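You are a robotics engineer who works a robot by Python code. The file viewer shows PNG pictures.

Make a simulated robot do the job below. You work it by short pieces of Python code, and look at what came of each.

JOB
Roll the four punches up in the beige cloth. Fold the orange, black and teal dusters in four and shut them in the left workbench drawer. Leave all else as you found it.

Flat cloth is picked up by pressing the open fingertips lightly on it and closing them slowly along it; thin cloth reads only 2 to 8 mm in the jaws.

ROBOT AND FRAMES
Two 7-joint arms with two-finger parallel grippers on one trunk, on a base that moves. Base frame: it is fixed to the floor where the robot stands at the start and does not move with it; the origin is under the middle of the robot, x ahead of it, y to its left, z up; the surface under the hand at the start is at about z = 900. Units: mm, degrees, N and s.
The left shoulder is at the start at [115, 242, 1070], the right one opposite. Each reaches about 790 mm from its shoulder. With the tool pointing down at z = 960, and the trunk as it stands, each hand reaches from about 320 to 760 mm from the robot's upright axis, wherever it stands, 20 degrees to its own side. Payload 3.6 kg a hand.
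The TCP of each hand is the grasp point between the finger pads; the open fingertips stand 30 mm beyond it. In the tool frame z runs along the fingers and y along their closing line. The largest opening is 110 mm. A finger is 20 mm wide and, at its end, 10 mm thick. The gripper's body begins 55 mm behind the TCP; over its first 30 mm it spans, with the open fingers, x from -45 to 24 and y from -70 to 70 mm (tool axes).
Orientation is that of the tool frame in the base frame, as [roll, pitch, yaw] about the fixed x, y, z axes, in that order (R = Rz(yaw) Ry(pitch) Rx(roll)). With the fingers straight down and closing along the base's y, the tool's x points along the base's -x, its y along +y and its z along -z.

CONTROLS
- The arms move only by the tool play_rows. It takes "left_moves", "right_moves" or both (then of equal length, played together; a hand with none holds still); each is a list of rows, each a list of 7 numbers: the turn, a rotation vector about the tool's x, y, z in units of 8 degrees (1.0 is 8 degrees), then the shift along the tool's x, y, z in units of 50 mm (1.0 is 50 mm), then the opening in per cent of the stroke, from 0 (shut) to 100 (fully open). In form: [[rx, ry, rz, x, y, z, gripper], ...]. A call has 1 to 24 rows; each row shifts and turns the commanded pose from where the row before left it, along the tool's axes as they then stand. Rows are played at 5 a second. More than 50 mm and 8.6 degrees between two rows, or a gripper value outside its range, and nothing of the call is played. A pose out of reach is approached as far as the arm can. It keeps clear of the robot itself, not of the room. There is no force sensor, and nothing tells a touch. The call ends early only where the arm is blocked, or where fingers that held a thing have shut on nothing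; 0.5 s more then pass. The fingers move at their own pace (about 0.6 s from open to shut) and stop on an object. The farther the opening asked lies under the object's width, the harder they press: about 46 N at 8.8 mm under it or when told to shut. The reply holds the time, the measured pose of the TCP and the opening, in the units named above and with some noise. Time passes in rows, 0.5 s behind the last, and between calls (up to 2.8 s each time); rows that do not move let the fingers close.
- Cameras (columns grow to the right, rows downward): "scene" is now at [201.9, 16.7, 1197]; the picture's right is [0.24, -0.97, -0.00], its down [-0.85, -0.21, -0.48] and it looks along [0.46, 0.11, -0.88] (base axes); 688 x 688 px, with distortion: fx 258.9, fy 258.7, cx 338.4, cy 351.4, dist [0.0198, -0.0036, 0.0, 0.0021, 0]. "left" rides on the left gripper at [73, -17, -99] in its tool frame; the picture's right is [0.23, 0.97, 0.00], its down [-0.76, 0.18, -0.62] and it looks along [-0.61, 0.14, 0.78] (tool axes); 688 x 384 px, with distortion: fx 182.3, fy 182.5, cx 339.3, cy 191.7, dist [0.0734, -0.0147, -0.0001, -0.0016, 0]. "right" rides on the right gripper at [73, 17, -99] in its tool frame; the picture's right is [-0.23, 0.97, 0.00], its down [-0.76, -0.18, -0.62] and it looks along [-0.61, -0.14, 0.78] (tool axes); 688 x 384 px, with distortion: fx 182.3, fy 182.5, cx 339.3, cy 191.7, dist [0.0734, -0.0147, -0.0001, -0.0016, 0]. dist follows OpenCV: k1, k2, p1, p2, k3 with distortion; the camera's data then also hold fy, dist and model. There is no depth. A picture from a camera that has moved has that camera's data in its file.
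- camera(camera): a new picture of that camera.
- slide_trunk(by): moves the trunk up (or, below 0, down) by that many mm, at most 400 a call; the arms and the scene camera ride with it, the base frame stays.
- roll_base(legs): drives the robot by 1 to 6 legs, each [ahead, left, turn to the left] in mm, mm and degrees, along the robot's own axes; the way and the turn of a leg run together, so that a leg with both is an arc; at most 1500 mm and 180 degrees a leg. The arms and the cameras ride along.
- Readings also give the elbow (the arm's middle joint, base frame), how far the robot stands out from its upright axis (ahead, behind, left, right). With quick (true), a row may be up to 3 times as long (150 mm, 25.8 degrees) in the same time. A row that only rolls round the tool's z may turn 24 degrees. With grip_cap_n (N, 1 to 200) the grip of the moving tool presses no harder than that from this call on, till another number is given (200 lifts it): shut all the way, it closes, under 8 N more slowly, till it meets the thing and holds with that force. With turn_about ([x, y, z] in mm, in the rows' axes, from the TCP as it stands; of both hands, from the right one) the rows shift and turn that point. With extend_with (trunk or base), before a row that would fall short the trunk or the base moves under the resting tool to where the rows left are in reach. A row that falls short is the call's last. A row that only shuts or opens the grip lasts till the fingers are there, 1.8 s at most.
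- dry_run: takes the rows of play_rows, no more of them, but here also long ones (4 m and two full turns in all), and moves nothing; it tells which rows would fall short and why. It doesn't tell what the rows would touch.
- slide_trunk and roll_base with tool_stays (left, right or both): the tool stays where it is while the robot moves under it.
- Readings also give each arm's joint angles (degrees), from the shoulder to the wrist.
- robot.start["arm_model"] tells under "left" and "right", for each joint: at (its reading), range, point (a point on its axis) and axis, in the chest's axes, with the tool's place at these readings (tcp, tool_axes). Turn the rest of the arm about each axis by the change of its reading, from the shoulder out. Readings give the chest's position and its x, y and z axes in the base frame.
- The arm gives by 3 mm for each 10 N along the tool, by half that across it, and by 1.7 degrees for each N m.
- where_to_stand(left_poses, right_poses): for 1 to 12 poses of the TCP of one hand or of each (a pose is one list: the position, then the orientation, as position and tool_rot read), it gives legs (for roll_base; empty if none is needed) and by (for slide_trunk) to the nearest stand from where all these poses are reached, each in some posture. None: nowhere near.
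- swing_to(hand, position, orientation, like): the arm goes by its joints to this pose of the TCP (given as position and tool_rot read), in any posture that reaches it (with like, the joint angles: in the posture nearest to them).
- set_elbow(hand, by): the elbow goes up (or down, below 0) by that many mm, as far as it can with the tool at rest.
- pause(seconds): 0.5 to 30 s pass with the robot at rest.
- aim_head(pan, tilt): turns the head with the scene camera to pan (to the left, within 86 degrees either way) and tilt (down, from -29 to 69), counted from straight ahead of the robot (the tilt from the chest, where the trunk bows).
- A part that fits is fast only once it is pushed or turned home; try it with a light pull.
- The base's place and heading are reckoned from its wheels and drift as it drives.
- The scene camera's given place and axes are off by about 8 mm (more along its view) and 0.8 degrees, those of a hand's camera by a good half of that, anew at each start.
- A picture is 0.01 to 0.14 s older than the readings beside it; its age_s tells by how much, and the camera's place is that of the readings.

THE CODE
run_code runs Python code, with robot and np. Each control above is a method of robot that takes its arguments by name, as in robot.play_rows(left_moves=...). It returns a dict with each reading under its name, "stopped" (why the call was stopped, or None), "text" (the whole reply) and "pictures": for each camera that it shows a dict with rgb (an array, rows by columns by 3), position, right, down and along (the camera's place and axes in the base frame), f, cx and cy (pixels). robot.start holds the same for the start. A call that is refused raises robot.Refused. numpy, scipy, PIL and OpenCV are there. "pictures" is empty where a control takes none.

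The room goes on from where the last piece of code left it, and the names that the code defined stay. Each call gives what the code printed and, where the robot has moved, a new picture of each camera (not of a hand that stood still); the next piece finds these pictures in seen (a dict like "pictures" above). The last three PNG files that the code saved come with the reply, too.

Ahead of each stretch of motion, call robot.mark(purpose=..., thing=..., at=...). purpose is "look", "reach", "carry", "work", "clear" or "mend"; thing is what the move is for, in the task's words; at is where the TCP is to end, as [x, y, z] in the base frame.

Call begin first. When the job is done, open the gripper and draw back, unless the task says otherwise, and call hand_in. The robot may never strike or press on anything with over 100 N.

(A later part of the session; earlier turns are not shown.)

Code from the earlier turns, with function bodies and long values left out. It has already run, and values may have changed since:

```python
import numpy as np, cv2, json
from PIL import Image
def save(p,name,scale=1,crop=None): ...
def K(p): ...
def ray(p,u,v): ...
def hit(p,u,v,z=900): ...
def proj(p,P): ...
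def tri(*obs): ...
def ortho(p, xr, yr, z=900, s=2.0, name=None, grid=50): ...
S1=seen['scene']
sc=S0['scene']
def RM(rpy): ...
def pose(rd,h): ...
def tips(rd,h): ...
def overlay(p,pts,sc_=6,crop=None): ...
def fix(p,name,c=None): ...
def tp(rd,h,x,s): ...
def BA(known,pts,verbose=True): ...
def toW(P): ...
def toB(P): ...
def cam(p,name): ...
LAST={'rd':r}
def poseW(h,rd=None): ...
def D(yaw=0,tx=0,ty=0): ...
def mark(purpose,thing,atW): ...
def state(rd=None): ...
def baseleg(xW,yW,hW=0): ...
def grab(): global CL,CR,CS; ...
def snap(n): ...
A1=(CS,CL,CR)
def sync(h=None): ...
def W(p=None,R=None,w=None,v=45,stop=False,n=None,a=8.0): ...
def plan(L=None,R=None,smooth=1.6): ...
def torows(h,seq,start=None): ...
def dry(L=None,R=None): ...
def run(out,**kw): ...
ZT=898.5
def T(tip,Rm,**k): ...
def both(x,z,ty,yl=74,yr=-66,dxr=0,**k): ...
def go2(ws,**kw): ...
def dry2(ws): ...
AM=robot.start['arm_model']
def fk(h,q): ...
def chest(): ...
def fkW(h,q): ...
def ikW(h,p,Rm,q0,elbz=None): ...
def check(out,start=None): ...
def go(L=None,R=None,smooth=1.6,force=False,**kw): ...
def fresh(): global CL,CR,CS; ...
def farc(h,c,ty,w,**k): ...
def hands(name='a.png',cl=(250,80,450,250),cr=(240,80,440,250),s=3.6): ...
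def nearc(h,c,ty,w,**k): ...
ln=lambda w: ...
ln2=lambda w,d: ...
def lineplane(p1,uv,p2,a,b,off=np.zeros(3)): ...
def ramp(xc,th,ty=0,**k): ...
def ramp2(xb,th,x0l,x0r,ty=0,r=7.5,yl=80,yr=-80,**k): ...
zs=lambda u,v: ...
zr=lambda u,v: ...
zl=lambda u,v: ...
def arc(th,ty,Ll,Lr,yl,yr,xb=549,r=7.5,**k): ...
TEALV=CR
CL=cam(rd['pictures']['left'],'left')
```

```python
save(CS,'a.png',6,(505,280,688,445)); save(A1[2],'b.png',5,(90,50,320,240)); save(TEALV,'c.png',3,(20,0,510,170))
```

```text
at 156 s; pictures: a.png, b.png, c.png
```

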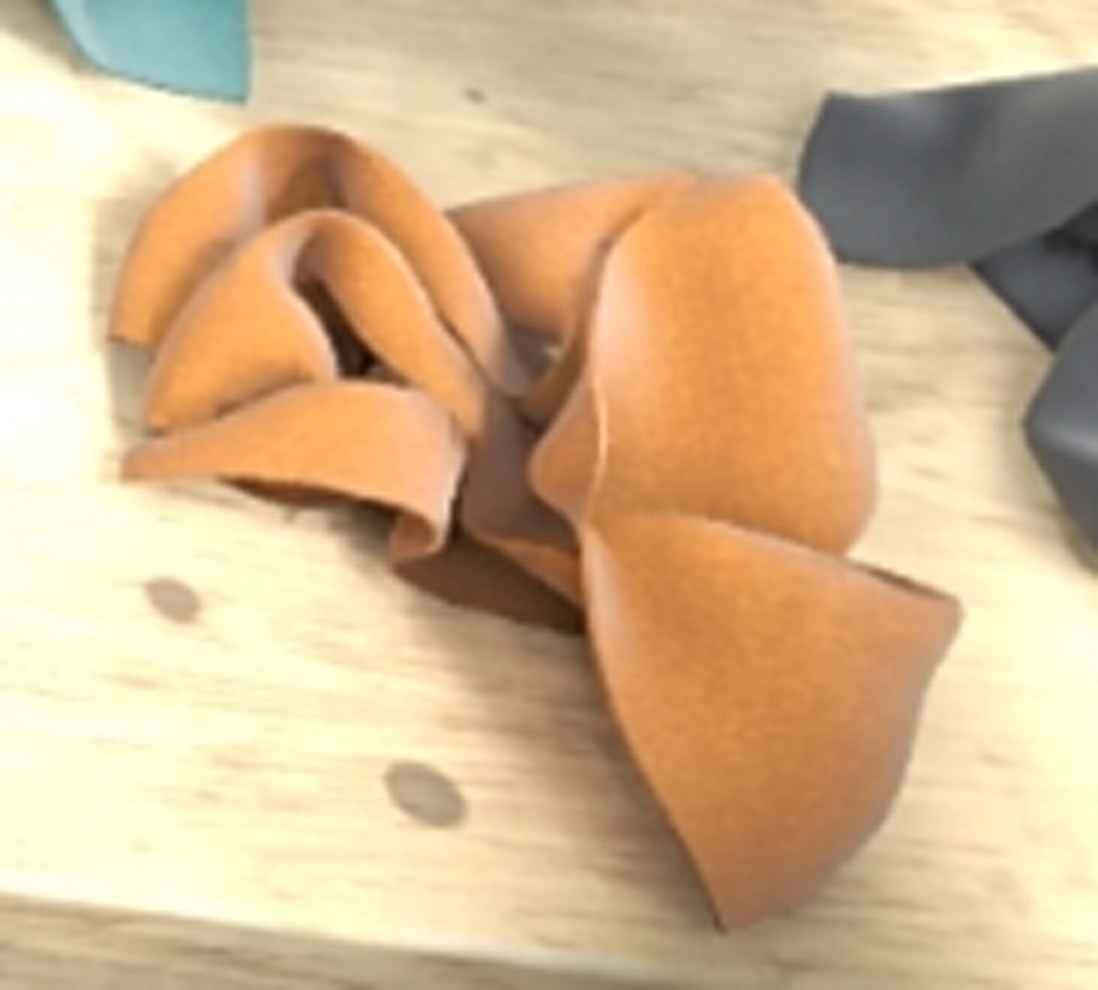

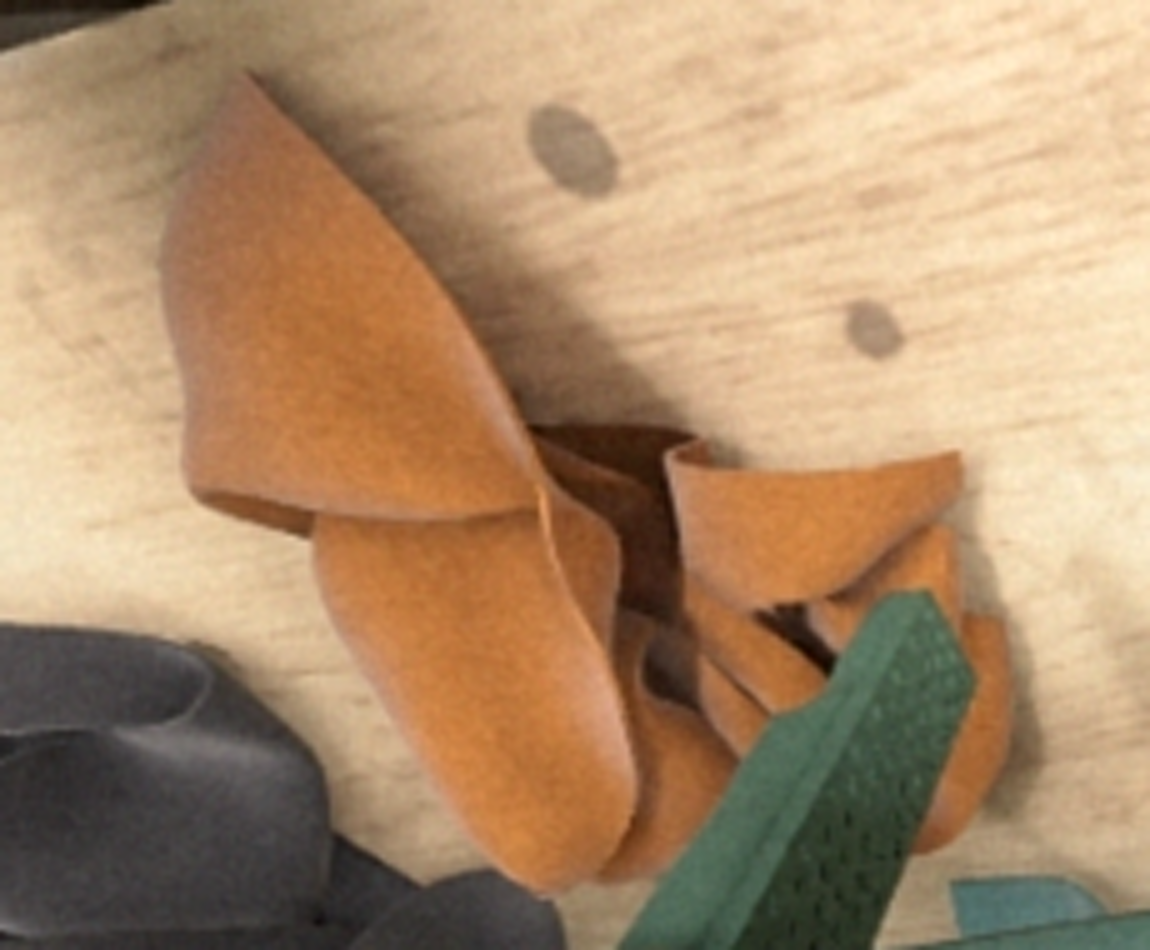

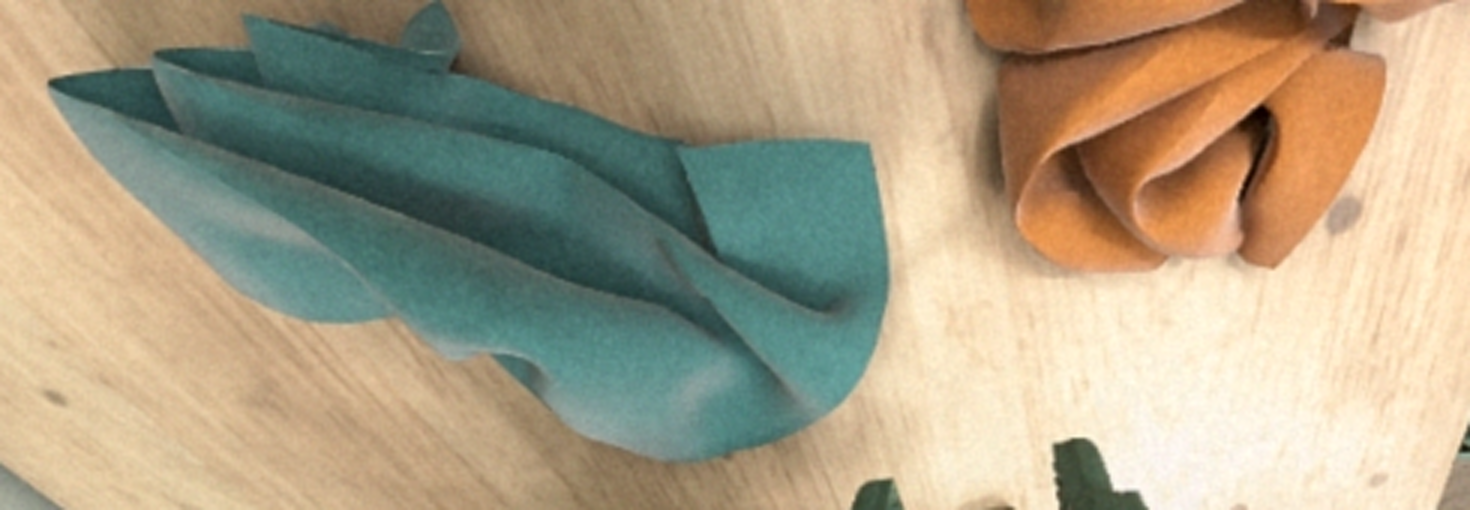

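```python
SC0=cam(sc,'scene'); SC1=cam(S1,'scene')
a=cv2.resize(SC0['rgb'][355:425,265:395],None,fx=8,fy=8,interpolation=cv2.INTER_CUBIC); b=cv2.resize(CS['rgb'][375:425,150:280],None,fx=8,fy=8,interpolation=cv2.INTER_CUBIC); c=cv2.resize(CS['rgb'][435:485,558:688],None,fx=8,fy=8,interpolation=cv2.INTER_CUBIC)
Image.fromarray(np.vstack([a,b,c])).save('a.png')
```

```text
at 156 s; pictures: a.png
```

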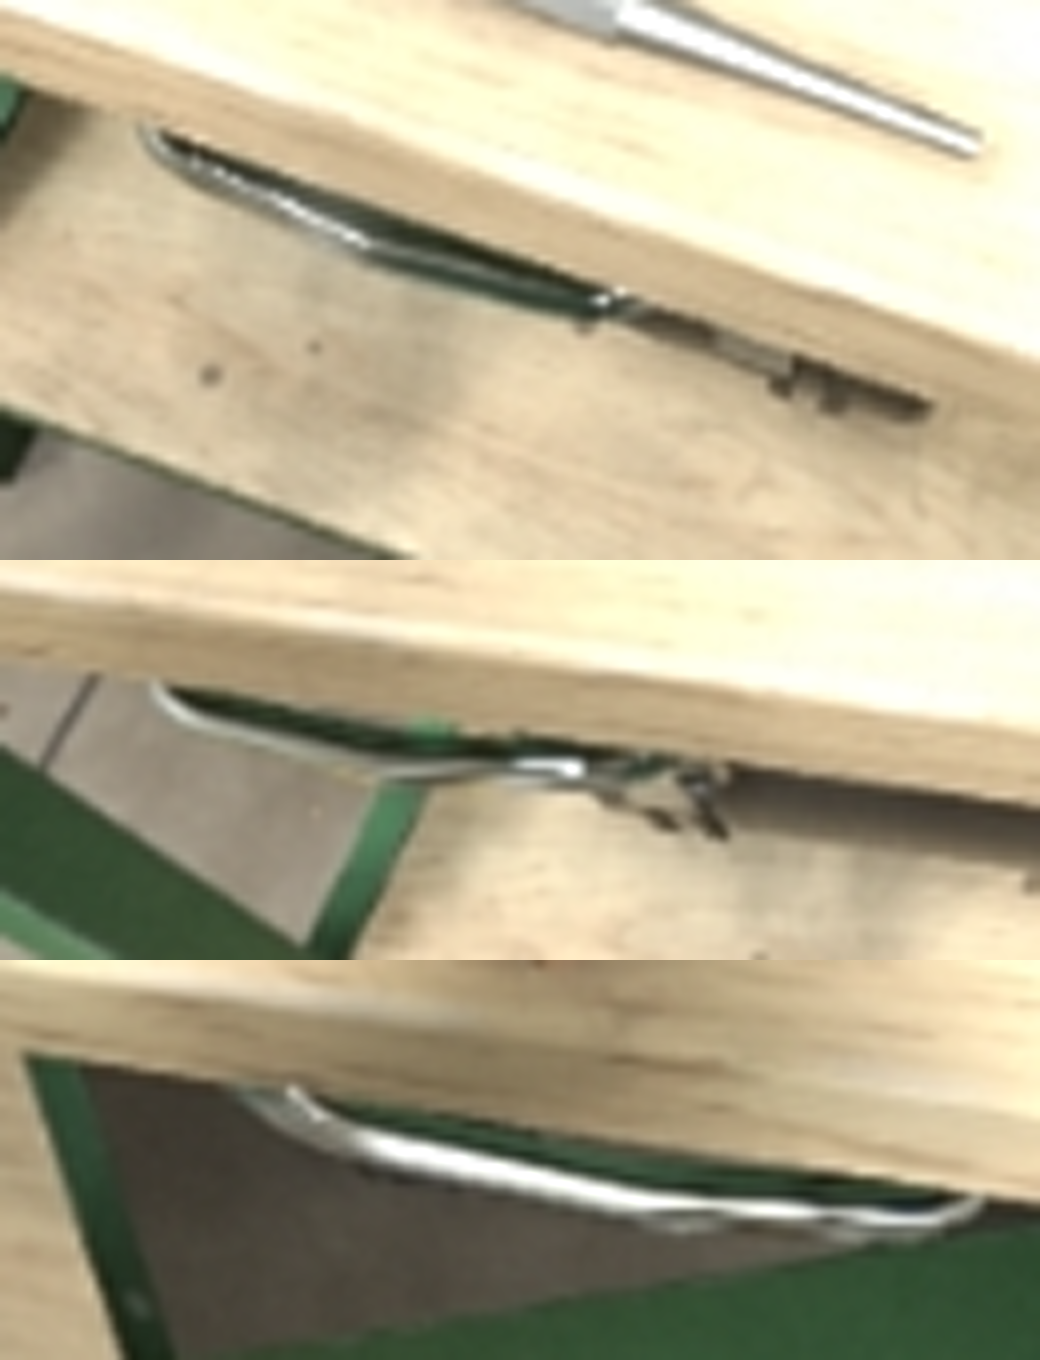

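```python
import inspect
fresh()
save(CS,'s.png',1.5); save(CL,'l.png',1.5); save(CR,'r.png',1.5)
print(state())
```

```text
left [ 418.8  214.5 1014.9] yaw,tx,ty [-89.8   0.2   0. ] w 40.5 q [131, 55, -92, 125, 154, -120, 23] elb [ 304.  476. 1159.]
right [ 540.1 -199.7 1040.5] yaw,tx,ty [90.3 -0.3  0.1] w 40.4 q [130, 38, -96, 93, -113, 122, 102] elb [ 355. -415. 1179.]
t 156.1 stopped None base [-38.2, -136.2, -6.3] chest [  99.   -2. 1076.]
None
at 156 s; pictures: s.png, l.png, r.png
```

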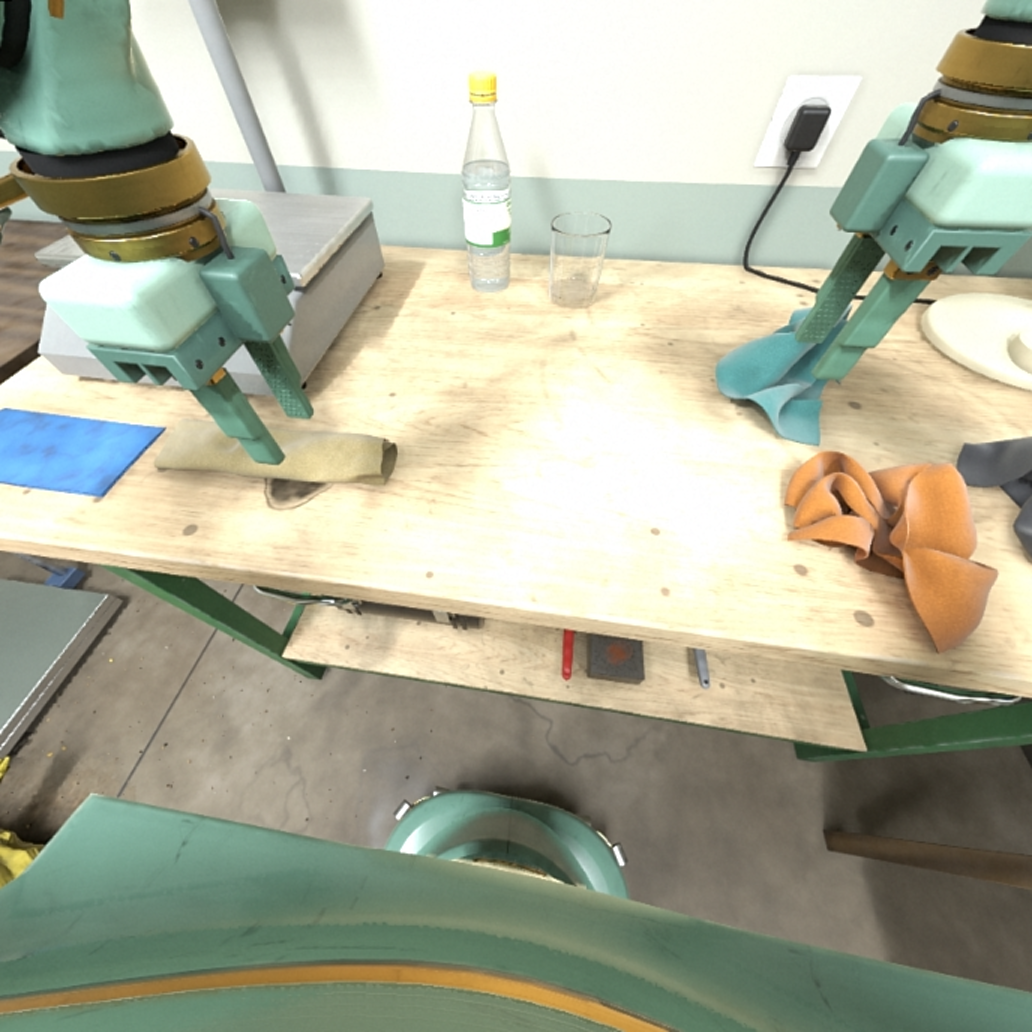

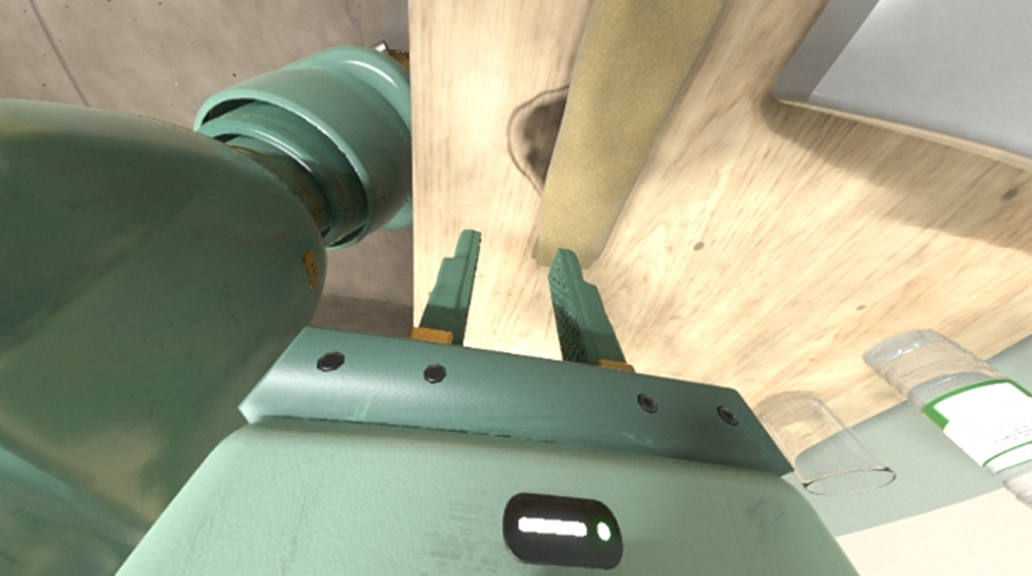

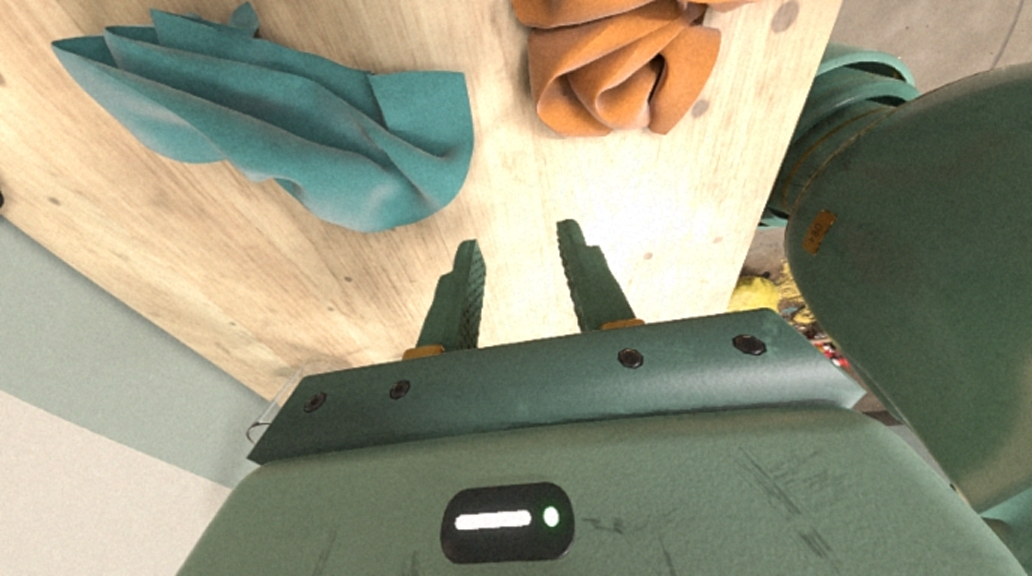

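```python
save(CS,'a.png',5,(500,280,688,450))
save(CR,'b.png',3,(0,0,520,170))
save(A1[2],'c.png',2)
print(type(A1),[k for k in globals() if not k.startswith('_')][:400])
```

```text
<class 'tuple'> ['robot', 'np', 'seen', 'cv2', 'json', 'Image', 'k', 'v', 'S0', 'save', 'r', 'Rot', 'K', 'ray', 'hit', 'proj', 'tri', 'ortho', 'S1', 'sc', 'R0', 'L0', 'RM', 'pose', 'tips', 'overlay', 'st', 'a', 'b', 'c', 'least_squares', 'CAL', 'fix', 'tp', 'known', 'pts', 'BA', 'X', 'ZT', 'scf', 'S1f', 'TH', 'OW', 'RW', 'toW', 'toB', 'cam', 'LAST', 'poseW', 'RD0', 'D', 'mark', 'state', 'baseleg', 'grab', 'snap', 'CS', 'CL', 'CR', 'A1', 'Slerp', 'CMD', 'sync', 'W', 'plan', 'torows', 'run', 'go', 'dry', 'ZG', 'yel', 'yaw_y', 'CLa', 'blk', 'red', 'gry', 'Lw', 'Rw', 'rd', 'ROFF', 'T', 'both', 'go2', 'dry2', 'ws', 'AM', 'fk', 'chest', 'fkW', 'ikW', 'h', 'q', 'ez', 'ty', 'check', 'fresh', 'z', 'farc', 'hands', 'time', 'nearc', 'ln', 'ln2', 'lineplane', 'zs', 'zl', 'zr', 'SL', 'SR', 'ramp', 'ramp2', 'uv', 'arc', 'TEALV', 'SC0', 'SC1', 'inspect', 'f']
at 156 s; pictures: a.png, b.png, c.png
```

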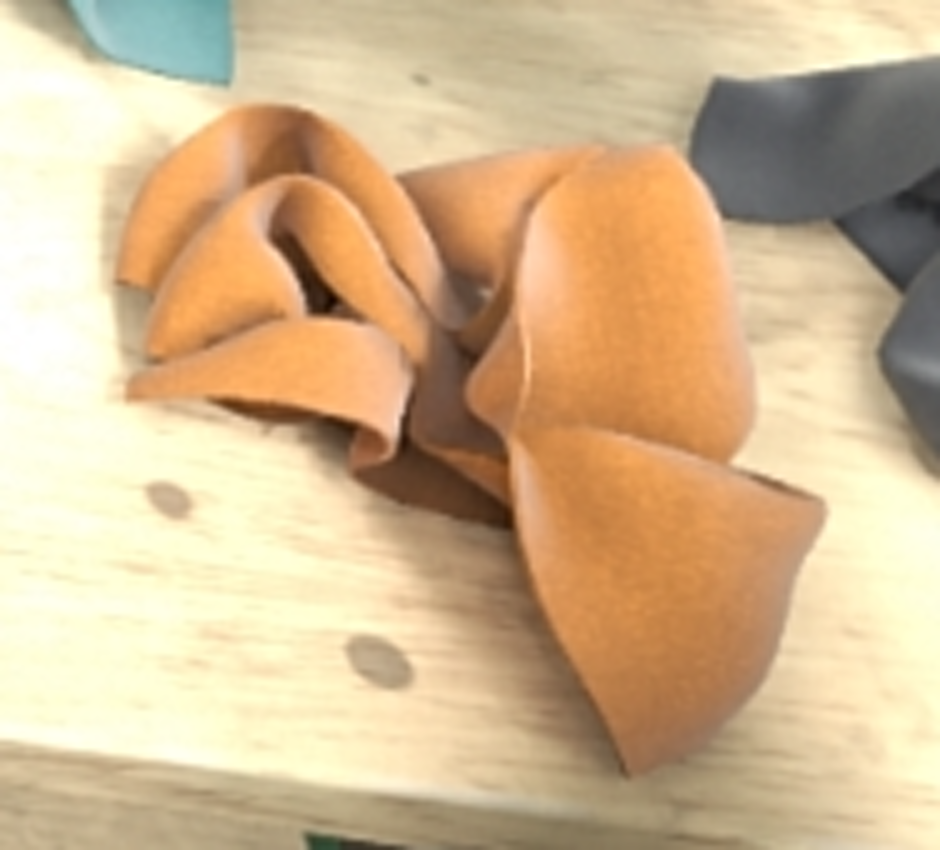

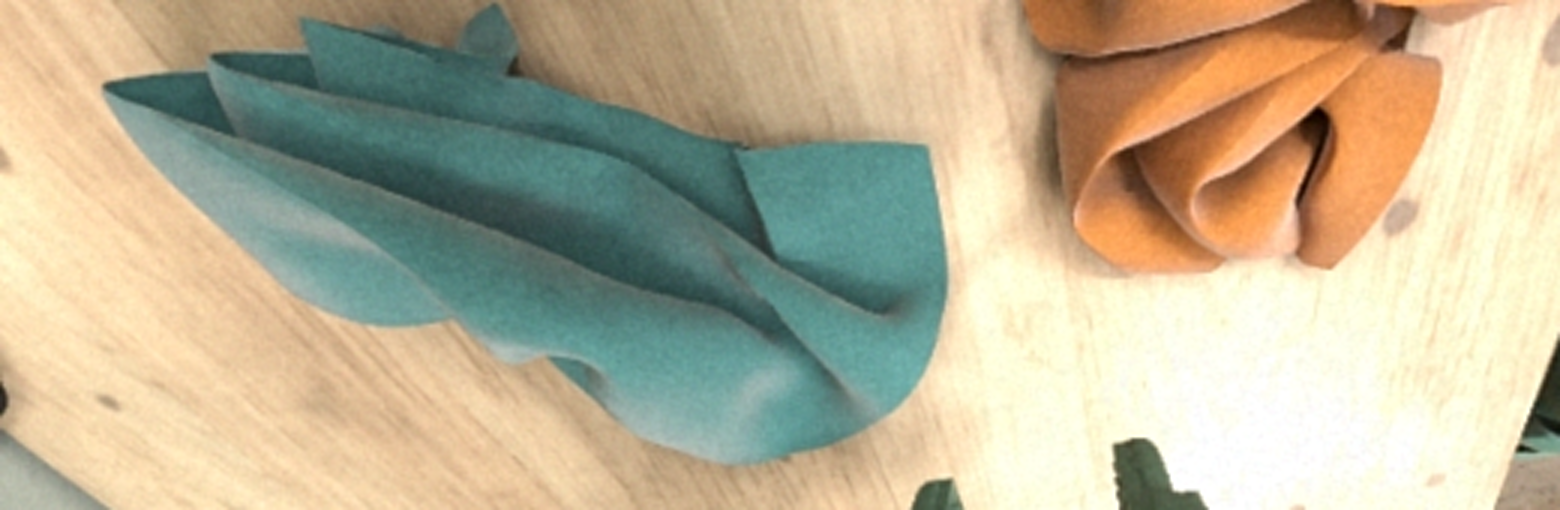

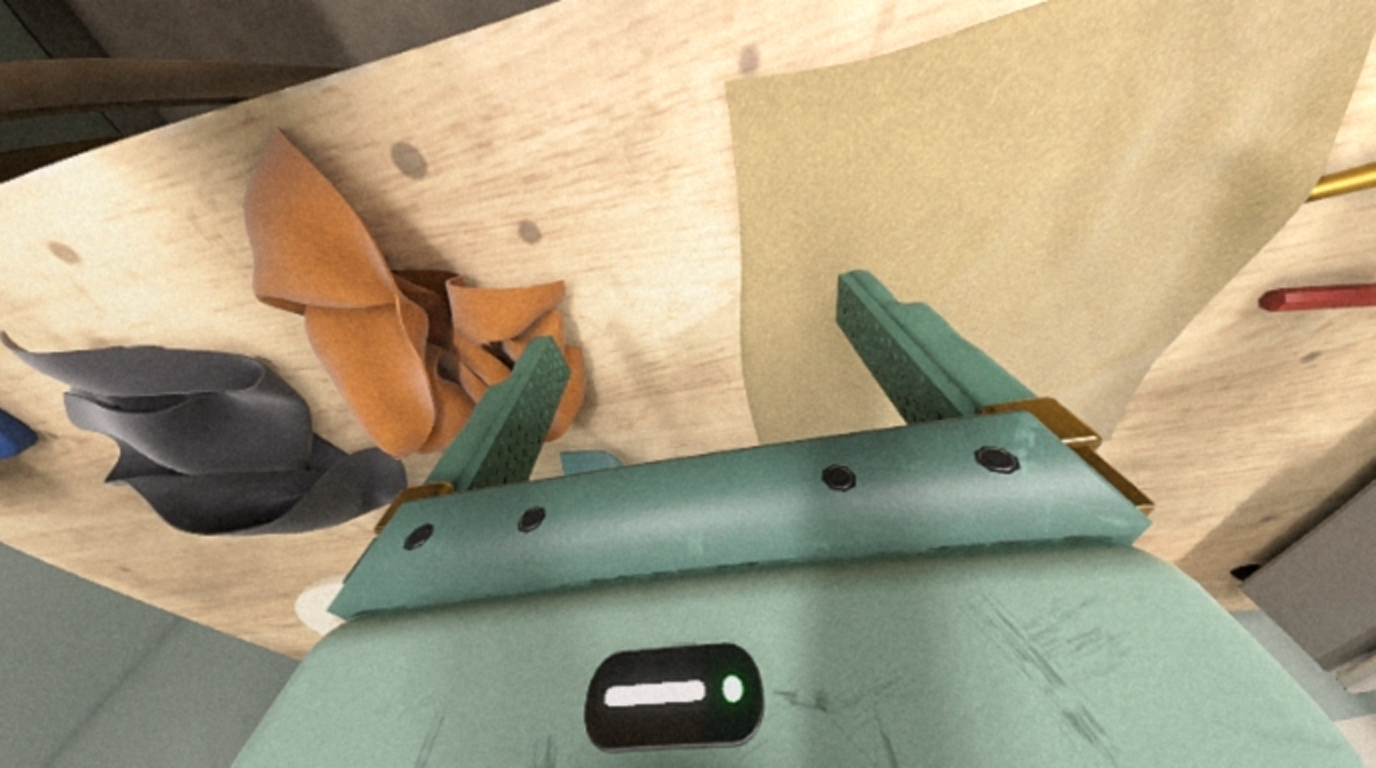

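```python
np.set_printoptions(precision=1,suppress=True)
print('A',tri((CS,625.4,435.6),(A1[2],140,64)))
print('B',tri((CS,525.4,359.6),(A1[2],282,140.5),(CR,443.3,89.3)))
print('C',tri((CS,524,336),(CR,405,90)))
print('fold',tri((CS,500+510/5,280+435/5),(A1[2],396/2,293/2)))
print('fold2',tri((CS,500+826/5,280+503/5),(A1[2],258/2,298/2)))
print('edgeB',tri((CS,500+352/5,280+470/5),(A1[2],447/2,281/2)))
print('teal corner',tri((CS,500+231/5,280+85/5),(CR,928/3,146/3),(A1[2],561/2,452/2)))
save(SC0,'a.png',5,(250,340,400,430)); save(CS,'b.png',5,(140,360,290,450)); save(SC1,'c.png',1.5)
```

```text
A (array([ 346.3, -294.2,  904.7]), [0.8, 0.8])
B (array([ 429.1, -208.5,  910. ]), [1.0, 2.1, 1.0])
C (array([ 469.6, -216.1,  909.4]), [0.8, 0.8])
fold (array([ 406.2, -263.6,  944.9]), [1.4, 1.4])
fold2 (array([ 395.8, -316.6,  947.6]), [0.4, 0.4])
edgeB (array([ 416. , -262.6,  909.7]), [4.6, 4.6])
teal corner (array([ 559.2, -272.8,  903.4]), [1.3, 0.8, 2.2])
at 156 s; pictures: a.png, b.png, c.png
```

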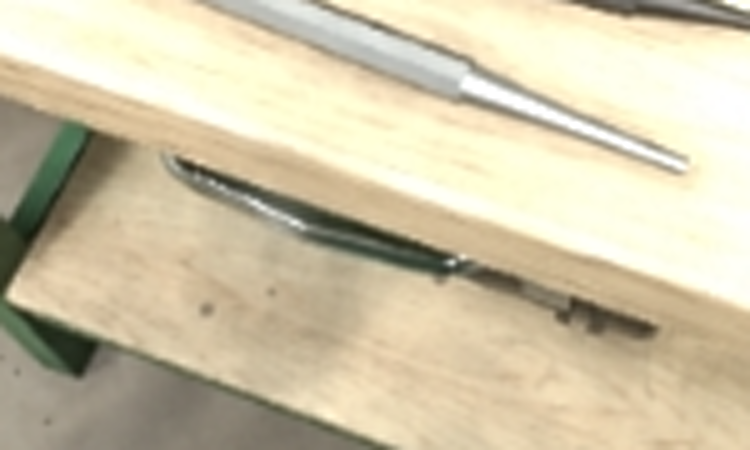

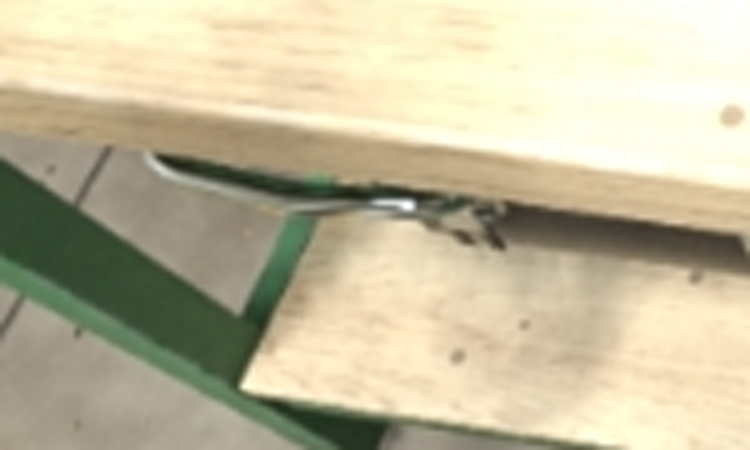

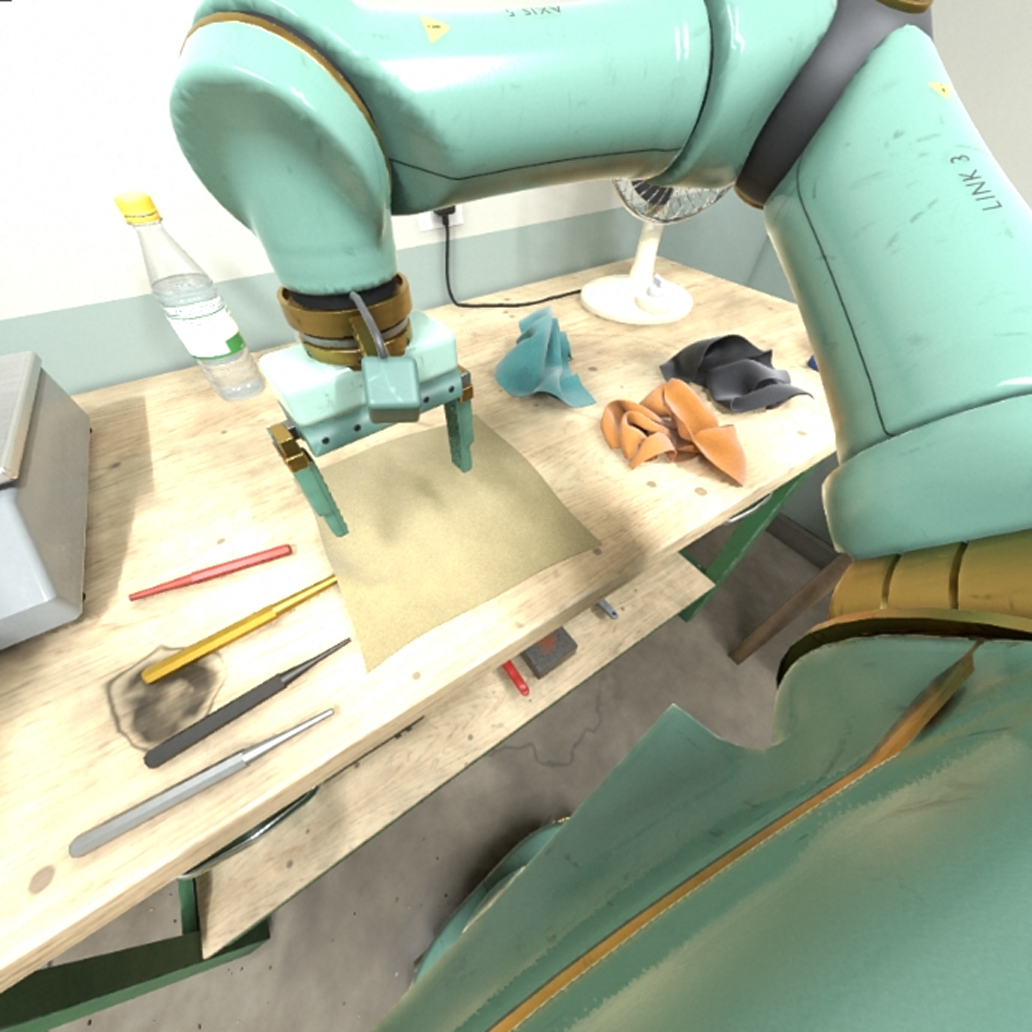

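```python
print('mid',tri((SC0,311,386.4),(CS,198,401.6)))
print('l',tri((SC0,285.5,374.5),(CS,172,394)))
print('r',tri((SC0,339,393),(CS,222,401.5)))
print(CS['position'] if isinstance(CS,dict) else CS)
for z in (780,800,820): print(z, hit(CS,198,401.6,z), hit(CS,620,465,z))
print(AM['left'] if 'left' in AM else AM)
print({k:v for k,v in LAST['rd'].items() if k not in('pictures',)})
```

```text
mid (array([352.5, 262.9, 792.5]), [1.4, 1.4])
l (array([357. , 309.9, 795.7]), [0.5, 0.5])
r (array([352.3, 214.2, 809.5]), [1.3, 1.3])
[ 215.7    4.9 1198.6]
780 [355.1 270.6 780. ] [ 354.1 -392.3  780. ]
800 [348.5 257.9 800. ] [ 347.5 -373.3  800. ]
820 [341.8 245.2 820. ] [ 340.8 -354.3  820. ]
{'at': [154.68, 61.56, -121.93, 118.89, 151.15, -111.2, 87.85], 'range': [[-66.0, 170.0], [-23.0, 147.0], [-147.0, 147.0], [2.0, 144.0], [-164.0, 164.0], [-164.0, 164.0], [-172.0, 172.0]], 'point': [[19.3, 173.6, 0.1], [19.3, 241.6, 0.2], [38.3, 323.9, 40.5], [106.0, 504.2, 147.6], [177.6, 449.2, 182.0], [295.1, 296.7, 218.2], [309.6, 296.8, 165.2]], 'axis': [[0.0, -1.0, -0.0001], [-0.9042, 0.0, 0.4271], [-0.2034, -0.8793, -0.4307], [0.5688, 0.2519, -0.7829], [-0.5995, 0.7787, -0.185], [-0.9665, -0.0417, 0.2531], [-0.2649, -0.0018, 0.9643]], 'slides': [False, False, False, False, False, False, False], 'tcp': [345.4, 297.0, 35.0], 'tool_axes': [[-0.9642, -0.0096, -0.2649], [-0.0097, 1.0, -0.0008], [0.2649, 0.0018, -0.9643]]}
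{'stopped': None, 'text': "t: 156.1\nleft_position: [398.3, 41.1, 1014.9]\nleft_tool_rot: [180.0, -0.2, 84.4]\nleft_gripper_width: 40.5\nleft_joint angles: [130.9, 54.6, -91.7, 125.0, 154.1, -120.1, 23.1]\nleft_elbow: [311.0, 312.8, 1159.0]\nright_position: [477.1, -383.3, 1040.5]\nright_tool_rot: [179.9, -0.3, -95.5]\nright_gripper_width: 40.4\nright_joint angles: [130.0, 38.2, -95.8, 93.1, -112.6, 122.5, 102.4]\nright_elbow: [271.1, -579.0, 1179.0]\nleft joints allow a turn about the tool's z of: [210.0, -180.0]\ntrunk travel left (down, up): [-189.0, 574.0]\nrobot x, y, heading: [-38.2, -136.2, -6.3]\nstands out: [600.0, 300.0, 540.0, 480.0]\nchest position: [58.0, -141.8, 1076.1]\nchest axes: [[0.9589, -0.1034, -0.2644], [0.1072, 0.9942, -0.0001], [0.2629, -0.0283, 0.9644]]\nhead pan, tilt: [7.9, 55.9]", 't': 156.1, 'left_position': [398.3, 41.1, 1014.9], 'left_tool_rot': [180.0, -0.2, 84.4], 'left_gripper_width': 40.5, 'left_joint angles': [130.9, 54.6, -91.7, 125.0, 154.1, -120.1, 23.1], 'left_elbow': [311.0, 312.8, 1159.0], 'right_position': [477.1, -383.3, 1040.5], 'right_tool_rot': [179.9, -0.3, -95.5], 'right_gripper_width': 40.4, 'right_joint angles': [130.0, 38.2, -95.8, 93.1, -112.6, 122.5, 102.4], 'right_elbow': [271.1, -579.0, 1179.0], "left joints allow a turn about the tool's z of": [210.0, -180.0], 'trunk travel left (down, up)': [-189.0, 574.0], 'robot x, y, heading': [-38.2, -136.2, -6.3], 'stands out': [600.0, 300.0, 540.0, 480.0], 'chest position': [58.0, -141.8, 1076.1], 'chest axes': [[0.9589, -0.1034, -0.2644], [0.1072, 0.9942, -0.0001], [0.2629, -0.0283, 0.9644]], 'head pan, tilt': [7.9, 55.9]}
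at 156 s; pictures: none, as the robot has not moved
```

```python
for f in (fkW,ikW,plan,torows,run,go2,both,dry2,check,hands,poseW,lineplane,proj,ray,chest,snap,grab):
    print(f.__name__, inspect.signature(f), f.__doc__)
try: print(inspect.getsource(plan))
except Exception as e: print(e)
print(D(90,0,20)[:,2], D(90,20,0)[:,2], D(90))
A=np.array([346.3,-294.2,904.7])
path=[T([360,-294,960],D(85),w=30),T([352,-294,901],D(85),w=30,stop=True),T([380,-280,1000],D(85),w=0),T([470,-120,1250],D(90),w=0),T([470,-100,1340],D(90),w=0)]
print(dry(R=path))
```

```text
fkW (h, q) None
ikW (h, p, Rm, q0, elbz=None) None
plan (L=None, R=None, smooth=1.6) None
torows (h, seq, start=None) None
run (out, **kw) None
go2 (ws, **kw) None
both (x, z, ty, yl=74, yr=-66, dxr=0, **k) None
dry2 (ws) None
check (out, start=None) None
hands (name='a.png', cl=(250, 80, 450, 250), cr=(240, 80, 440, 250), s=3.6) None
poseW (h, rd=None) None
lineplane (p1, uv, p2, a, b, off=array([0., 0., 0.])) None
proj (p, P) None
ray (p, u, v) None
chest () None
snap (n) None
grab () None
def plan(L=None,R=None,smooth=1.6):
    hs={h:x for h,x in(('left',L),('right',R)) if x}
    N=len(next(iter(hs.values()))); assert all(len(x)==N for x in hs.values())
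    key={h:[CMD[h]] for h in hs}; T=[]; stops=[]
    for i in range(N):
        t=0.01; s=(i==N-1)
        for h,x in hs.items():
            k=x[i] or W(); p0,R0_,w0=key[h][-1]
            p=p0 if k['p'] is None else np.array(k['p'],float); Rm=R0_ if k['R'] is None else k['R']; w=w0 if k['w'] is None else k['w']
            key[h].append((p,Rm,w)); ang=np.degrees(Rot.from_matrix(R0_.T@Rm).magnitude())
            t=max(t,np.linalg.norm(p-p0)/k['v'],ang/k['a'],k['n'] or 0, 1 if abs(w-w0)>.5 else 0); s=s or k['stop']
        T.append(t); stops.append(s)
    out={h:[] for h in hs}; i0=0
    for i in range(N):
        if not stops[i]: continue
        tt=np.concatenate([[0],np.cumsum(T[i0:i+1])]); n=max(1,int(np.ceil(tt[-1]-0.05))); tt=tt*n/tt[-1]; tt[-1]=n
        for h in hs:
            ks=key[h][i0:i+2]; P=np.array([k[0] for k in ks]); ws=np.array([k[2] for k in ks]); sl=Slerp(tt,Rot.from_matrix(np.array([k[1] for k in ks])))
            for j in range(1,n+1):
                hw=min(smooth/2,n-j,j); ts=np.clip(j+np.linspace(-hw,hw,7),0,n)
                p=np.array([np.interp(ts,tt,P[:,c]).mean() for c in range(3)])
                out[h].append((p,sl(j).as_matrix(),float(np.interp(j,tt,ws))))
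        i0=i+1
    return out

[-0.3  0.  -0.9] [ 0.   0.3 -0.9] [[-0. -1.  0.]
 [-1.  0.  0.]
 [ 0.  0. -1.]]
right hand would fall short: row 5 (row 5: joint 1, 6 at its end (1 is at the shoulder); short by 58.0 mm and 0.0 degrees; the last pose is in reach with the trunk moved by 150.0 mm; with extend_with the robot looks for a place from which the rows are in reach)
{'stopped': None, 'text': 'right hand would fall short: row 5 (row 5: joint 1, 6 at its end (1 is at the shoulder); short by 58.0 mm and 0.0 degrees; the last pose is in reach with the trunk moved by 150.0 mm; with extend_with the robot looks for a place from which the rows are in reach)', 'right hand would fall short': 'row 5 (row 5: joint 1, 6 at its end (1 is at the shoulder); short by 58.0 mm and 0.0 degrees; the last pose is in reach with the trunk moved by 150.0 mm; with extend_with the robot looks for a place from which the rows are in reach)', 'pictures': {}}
at 156 s; pictures: scene
```

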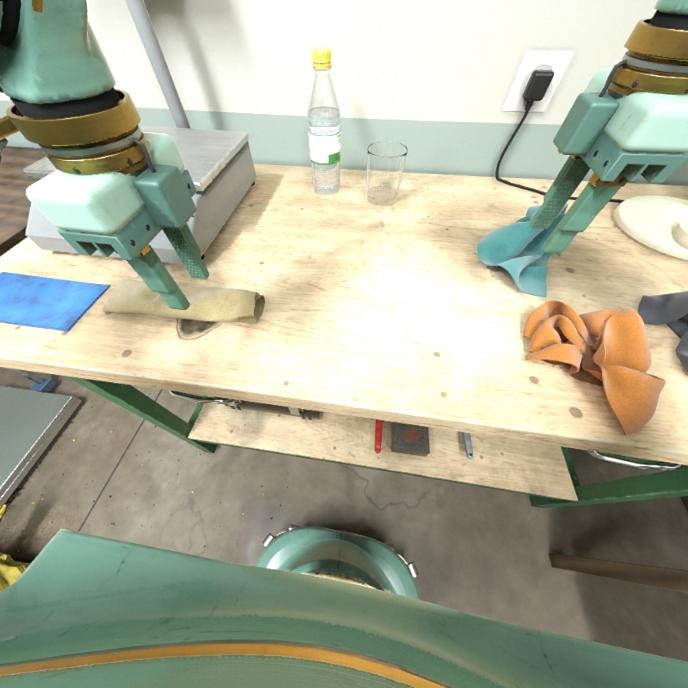

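```python
def reach(h,p,Rm,dz=0,q0=None,dx=0,dy=0):
    q0=np.array(LAST['rd'][h+'_joint angles'] if q0 is None else q0,float)
    return ikW(h,np.array(p,float)-[dx,dy,dz],Rm,q0)
for dz in (0,150,250):
    print('dz',dz)
    for h,p,Rm in [('right',[352,-294,931],D(85)),('right',[450,-100,1370],D(90)),('right',[450,-100,1370],D(90,45)),('right',[360,-150,1240],D(90)),('right',[660,-150,945],D(90,0,-25)),('right',[360,-150,935],D(90,0,10)),
      ('left',[450,20,1060],D(-90,-80)),('left',[360,150,1240],D(-90,-30)),('left',[660,150,945],D(-90,-30,-25)),('left',[360,150,935],D(-90,-30,10)),('left',[360,150,935],D(-90,0,10))]:
        print(h,p,reach(h,p,Rm,dz))
print(D(-90,-80))
```

```text
dz 0
right [352, -294, 931] (array([ 136.,   77., -111.,  143., -114.,  110.,  124.]), 0.2, array([ 203., -542., 1113.]))
right [450, -100, 1370] (array([ 169.,    8., -110.,   46., -108.,  163.,   61.]), 36.2, array([ 263., -260., 1347.]))
right [450, -100, 1370] (array([146.,  26., -66.,  61., -87., 126., 113.]), 0.0, array([ 328., -357., 1272.]))
right [360, -150, 1240] (array([ 159.,   33.,  -87.,   96., -100.,  150.,  104.]), 0.0, array([ 278., -392., 1295.]))
right [660, -150, 945] (array([ 113.,   30.,  -93.,   87., -133.,   93.,  121.]), 0.0, array([ 398., -375., 1107.]))
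right [360, -150, 935] (array([ 113.,   43.,  -87.,  132., -107.,  113.,  143.]), 0.0, array([ 360., -437., 1106.]))
left [450, 20, 1060] (array([ 82.,  48., -58., 124., 129., -41., -21.]), 0.0, array([335., 455., 997.]))
left [360, 150, 1240] (array([ 130.,   49.,  -53.,  115.,  163., -109.,   34.]), 52.5, array([ 314.,  460., 1180.]))
left [660, 150, 945] (array([101.,  43., -79.,  88., 112., -70., -33.]), 0.0, array([ 369.,  428., 1058.]))
left [360, 150, 935] (array([108.,  66., -87., 138., 136., -79.,   4.]), 0.0, array([ 275.,  511., 1081.]))
left [360, 150, 935] (array([ 119.,   45.,  -94.,  133.,  145., -107.,   32.]), 0.0, array([ 356.,  437., 1128.]))
dz 150
right [352, -294, 931] (array([ 102.,   75., -111.,  140., -136.,   90.,  136.]), 0.0, array([ 221., -538., 1054.]))
right [450, -100, 1370] (array([ 152.,   21.,  -92.,   80., -104.,  143.,   99.]), 0.0, array([ 322., -331., 1290.]))
right [450, -100, 1370] (array([125.,  41., -62.,  98., -81., 102., 132.]), 0.0, array([ 346., -432., 1171.]))
right [360, -150, 1240] (array([135.,  41., -78., 124., -98., 127., 134.]), 0.0, array([ 332., -428., 1204.]))
right [660, -150, 945] (array([  96.,   29.,  -95.,   84., -142.,   79.,  130.]), 0.0, array([ 399., -369., 1022.]))
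right [360, -150, 935] (array([  93.,   42.,  -98.,  130., -129.,  101.,  146.]), 0.0, array([ 358., -434., 1013.]))
left [450, 20, 1060] (array([ 58.,  46., -59., 119., 127., -40., -46.]), 0.0, array([291., 447., 911.]))
left [360, 150, 1240] (array([130.,  62., -76., 131., 159., -94.,  15.]), 0.0, array([ 273.,  501., 1150.]))
left [660, 150, 945] (array([ 88.,  41., -86.,  83., 100., -51., -45.]), 0.0, array([365., 419., 995.]))
left [360, 150, 935] (array([ 86.,  63., -97., 132., 106., -63.,  -7.]), 0.0, array([ 277.,  504., 1014.]))
left [360, 150, 935] (array([ 94.,  44., -99., 131., 113., -99.,  28.]), 0.0, array([ 359.,  434., 1019.]))
dz 250
right [352, -294, 931] (array([  84.,   68., -112.,  129., -146.,   76.,  144.]), 0.0, array([ 243., -523., 1010.]))
right [450, -100, 1370] (array([ 137.,   27.,  -85.,   99., -105.,  130.,  119.]), 0.0, array([ 360., -363., 1227.]))
right [450, -100, 1370] (array([114.,  49., -65., 113., -81.,  88., 135.]), 0.0, array([ 335., -462., 1118.]))
right [360, -150, 1240] (array([ 121.,   43.,  -81.,  135., -107.,  117.,  145.]), 0.0, array([ 352., -437., 1144.]))
right [660, -150, 945] (array([  85.,   24.,  -96.,   74., -147.,   68.,  134.]), 0.0, array([ 392., -347.,  965.]))
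right [360, -150, 935] (array([  80.,   40., -102.,  119., -139.,   92.,  146.]), 0.0, array([ 346., -423.,  956.]))
left [450, 20, 1060] (array([ 44.,  40., -55., 107., 131., -45., -64.]), 0.0, array([257., 422., 857.]))
left [360, 150, 1240] (array([117.,  67., -82., 141., 138., -82.,   9.]), 0.0, array([ 266.,  514., 1106.]))
left [660, 150, 945] (array([ 79.,  35., -88.,  71., 100., -39., -58.]), 0.0, array([364., 392., 950.]))
left [360, 150, 935] (array([ 73.,  57., -99., 120.,  94., -53., -16.]), 0.0, array([281., 486., 965.]))
left [360, 150, 935] (array([  81.,   41., -104.,  120.,   96.,  -91.,   20.]), 0.0, array([349., 422., 961.]))
[[-0.   1.   0. ]
 [ 0.2  0.  -1. ]
 [-1.  -0.  -0.2]]
at 156 s; pictures: none, as the robot has not moved
```

```python
mark('reach','corner of the orange duster',[352,-294,931])
go(R=[T([400,-275,985],D(86),w=34),T([354,-294,950],D(84),w=32)],grip_cap_n=30)
fresh(); save(CR,'r.png',4,(230,40,470,220)); save(CS,'s.png',4,(480,250,688,470))
```

```text
right [ 353.6 -294.1  980. ] err [-0.4 -0.1  0. ] rot 0.2 w 33.3 rows 5 q [129, 76, -91, 140, -112, 124, 118]
at 157 s; pictures: scene, right, r.png, s.png
```

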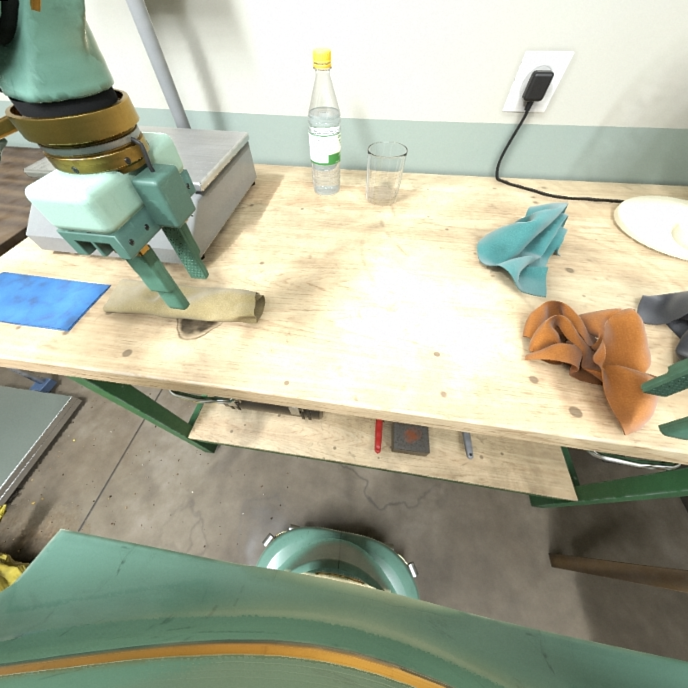

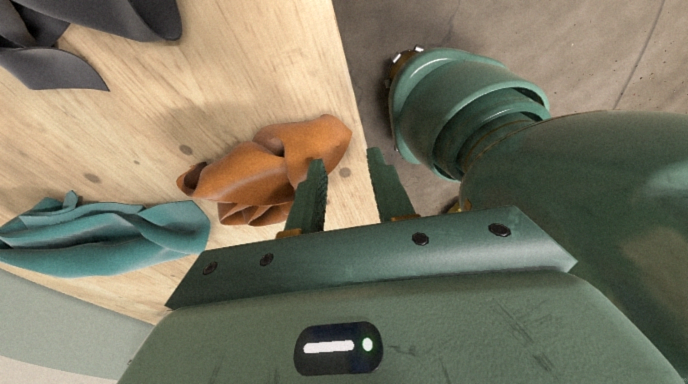

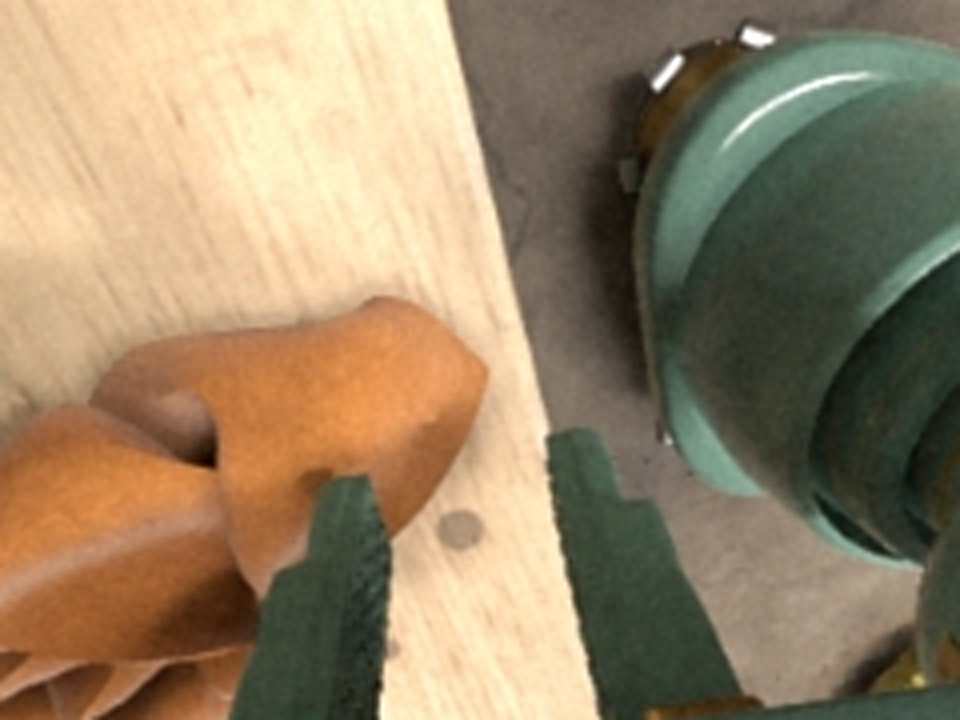

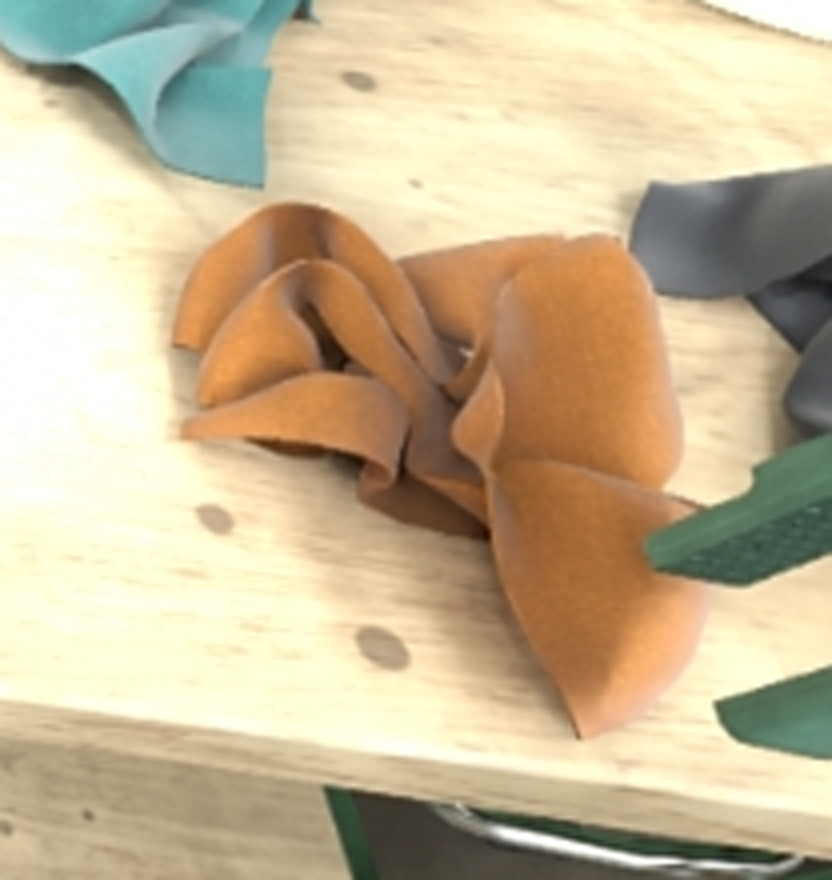

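```python
def zoom(p,P,r=40,s=8,gam=1.0):
    u,v=proj(p,np.array([P],float))[0]; u=int(round(u));v=int(round(v))
    im=cv2.copyMakeBorder(p['rgb'],200,200,200,200,cv2.BORDER_CONSTANT)
    c=im[v-r+200:v+r+200,u-r+200:u+r+200]
    c=(255*(c/255.)**gam).astype(np.uint8)
    print('crop origin',u-r,v-r,'scale',s)
    return cv2.resize(c,None,fx=s,fy=s,interpolation=cv2.INTER_LANCZOS4)
OV=CR
P=[450,-240,915]
Image.fromarray(np.hstack([zoom(TEALV,P,48,8),zoom(CS,P,48,8)])).save('a.png')
Image.fromarray(np.hstack([zoom(A1[2],P,48,8),zoom(SC1,P,48,8)])).save('b.png')
Image.fromarray(np.hstack([zoom(CR,[440,-300,920],96,5),zoom(A1[2],[370,-300,920],48,10)])).save('c.png')
```

```text
crop origin 381 9 scale 8
crop origin 502 300 scale 8
crop origin 216 119 scale 8
crop origin 381 249 scale 8
crop origin 163 71 scale 5
crop origin 99 54 scale 10
at 157 s; pictures: a.png, b.png, c.png
```

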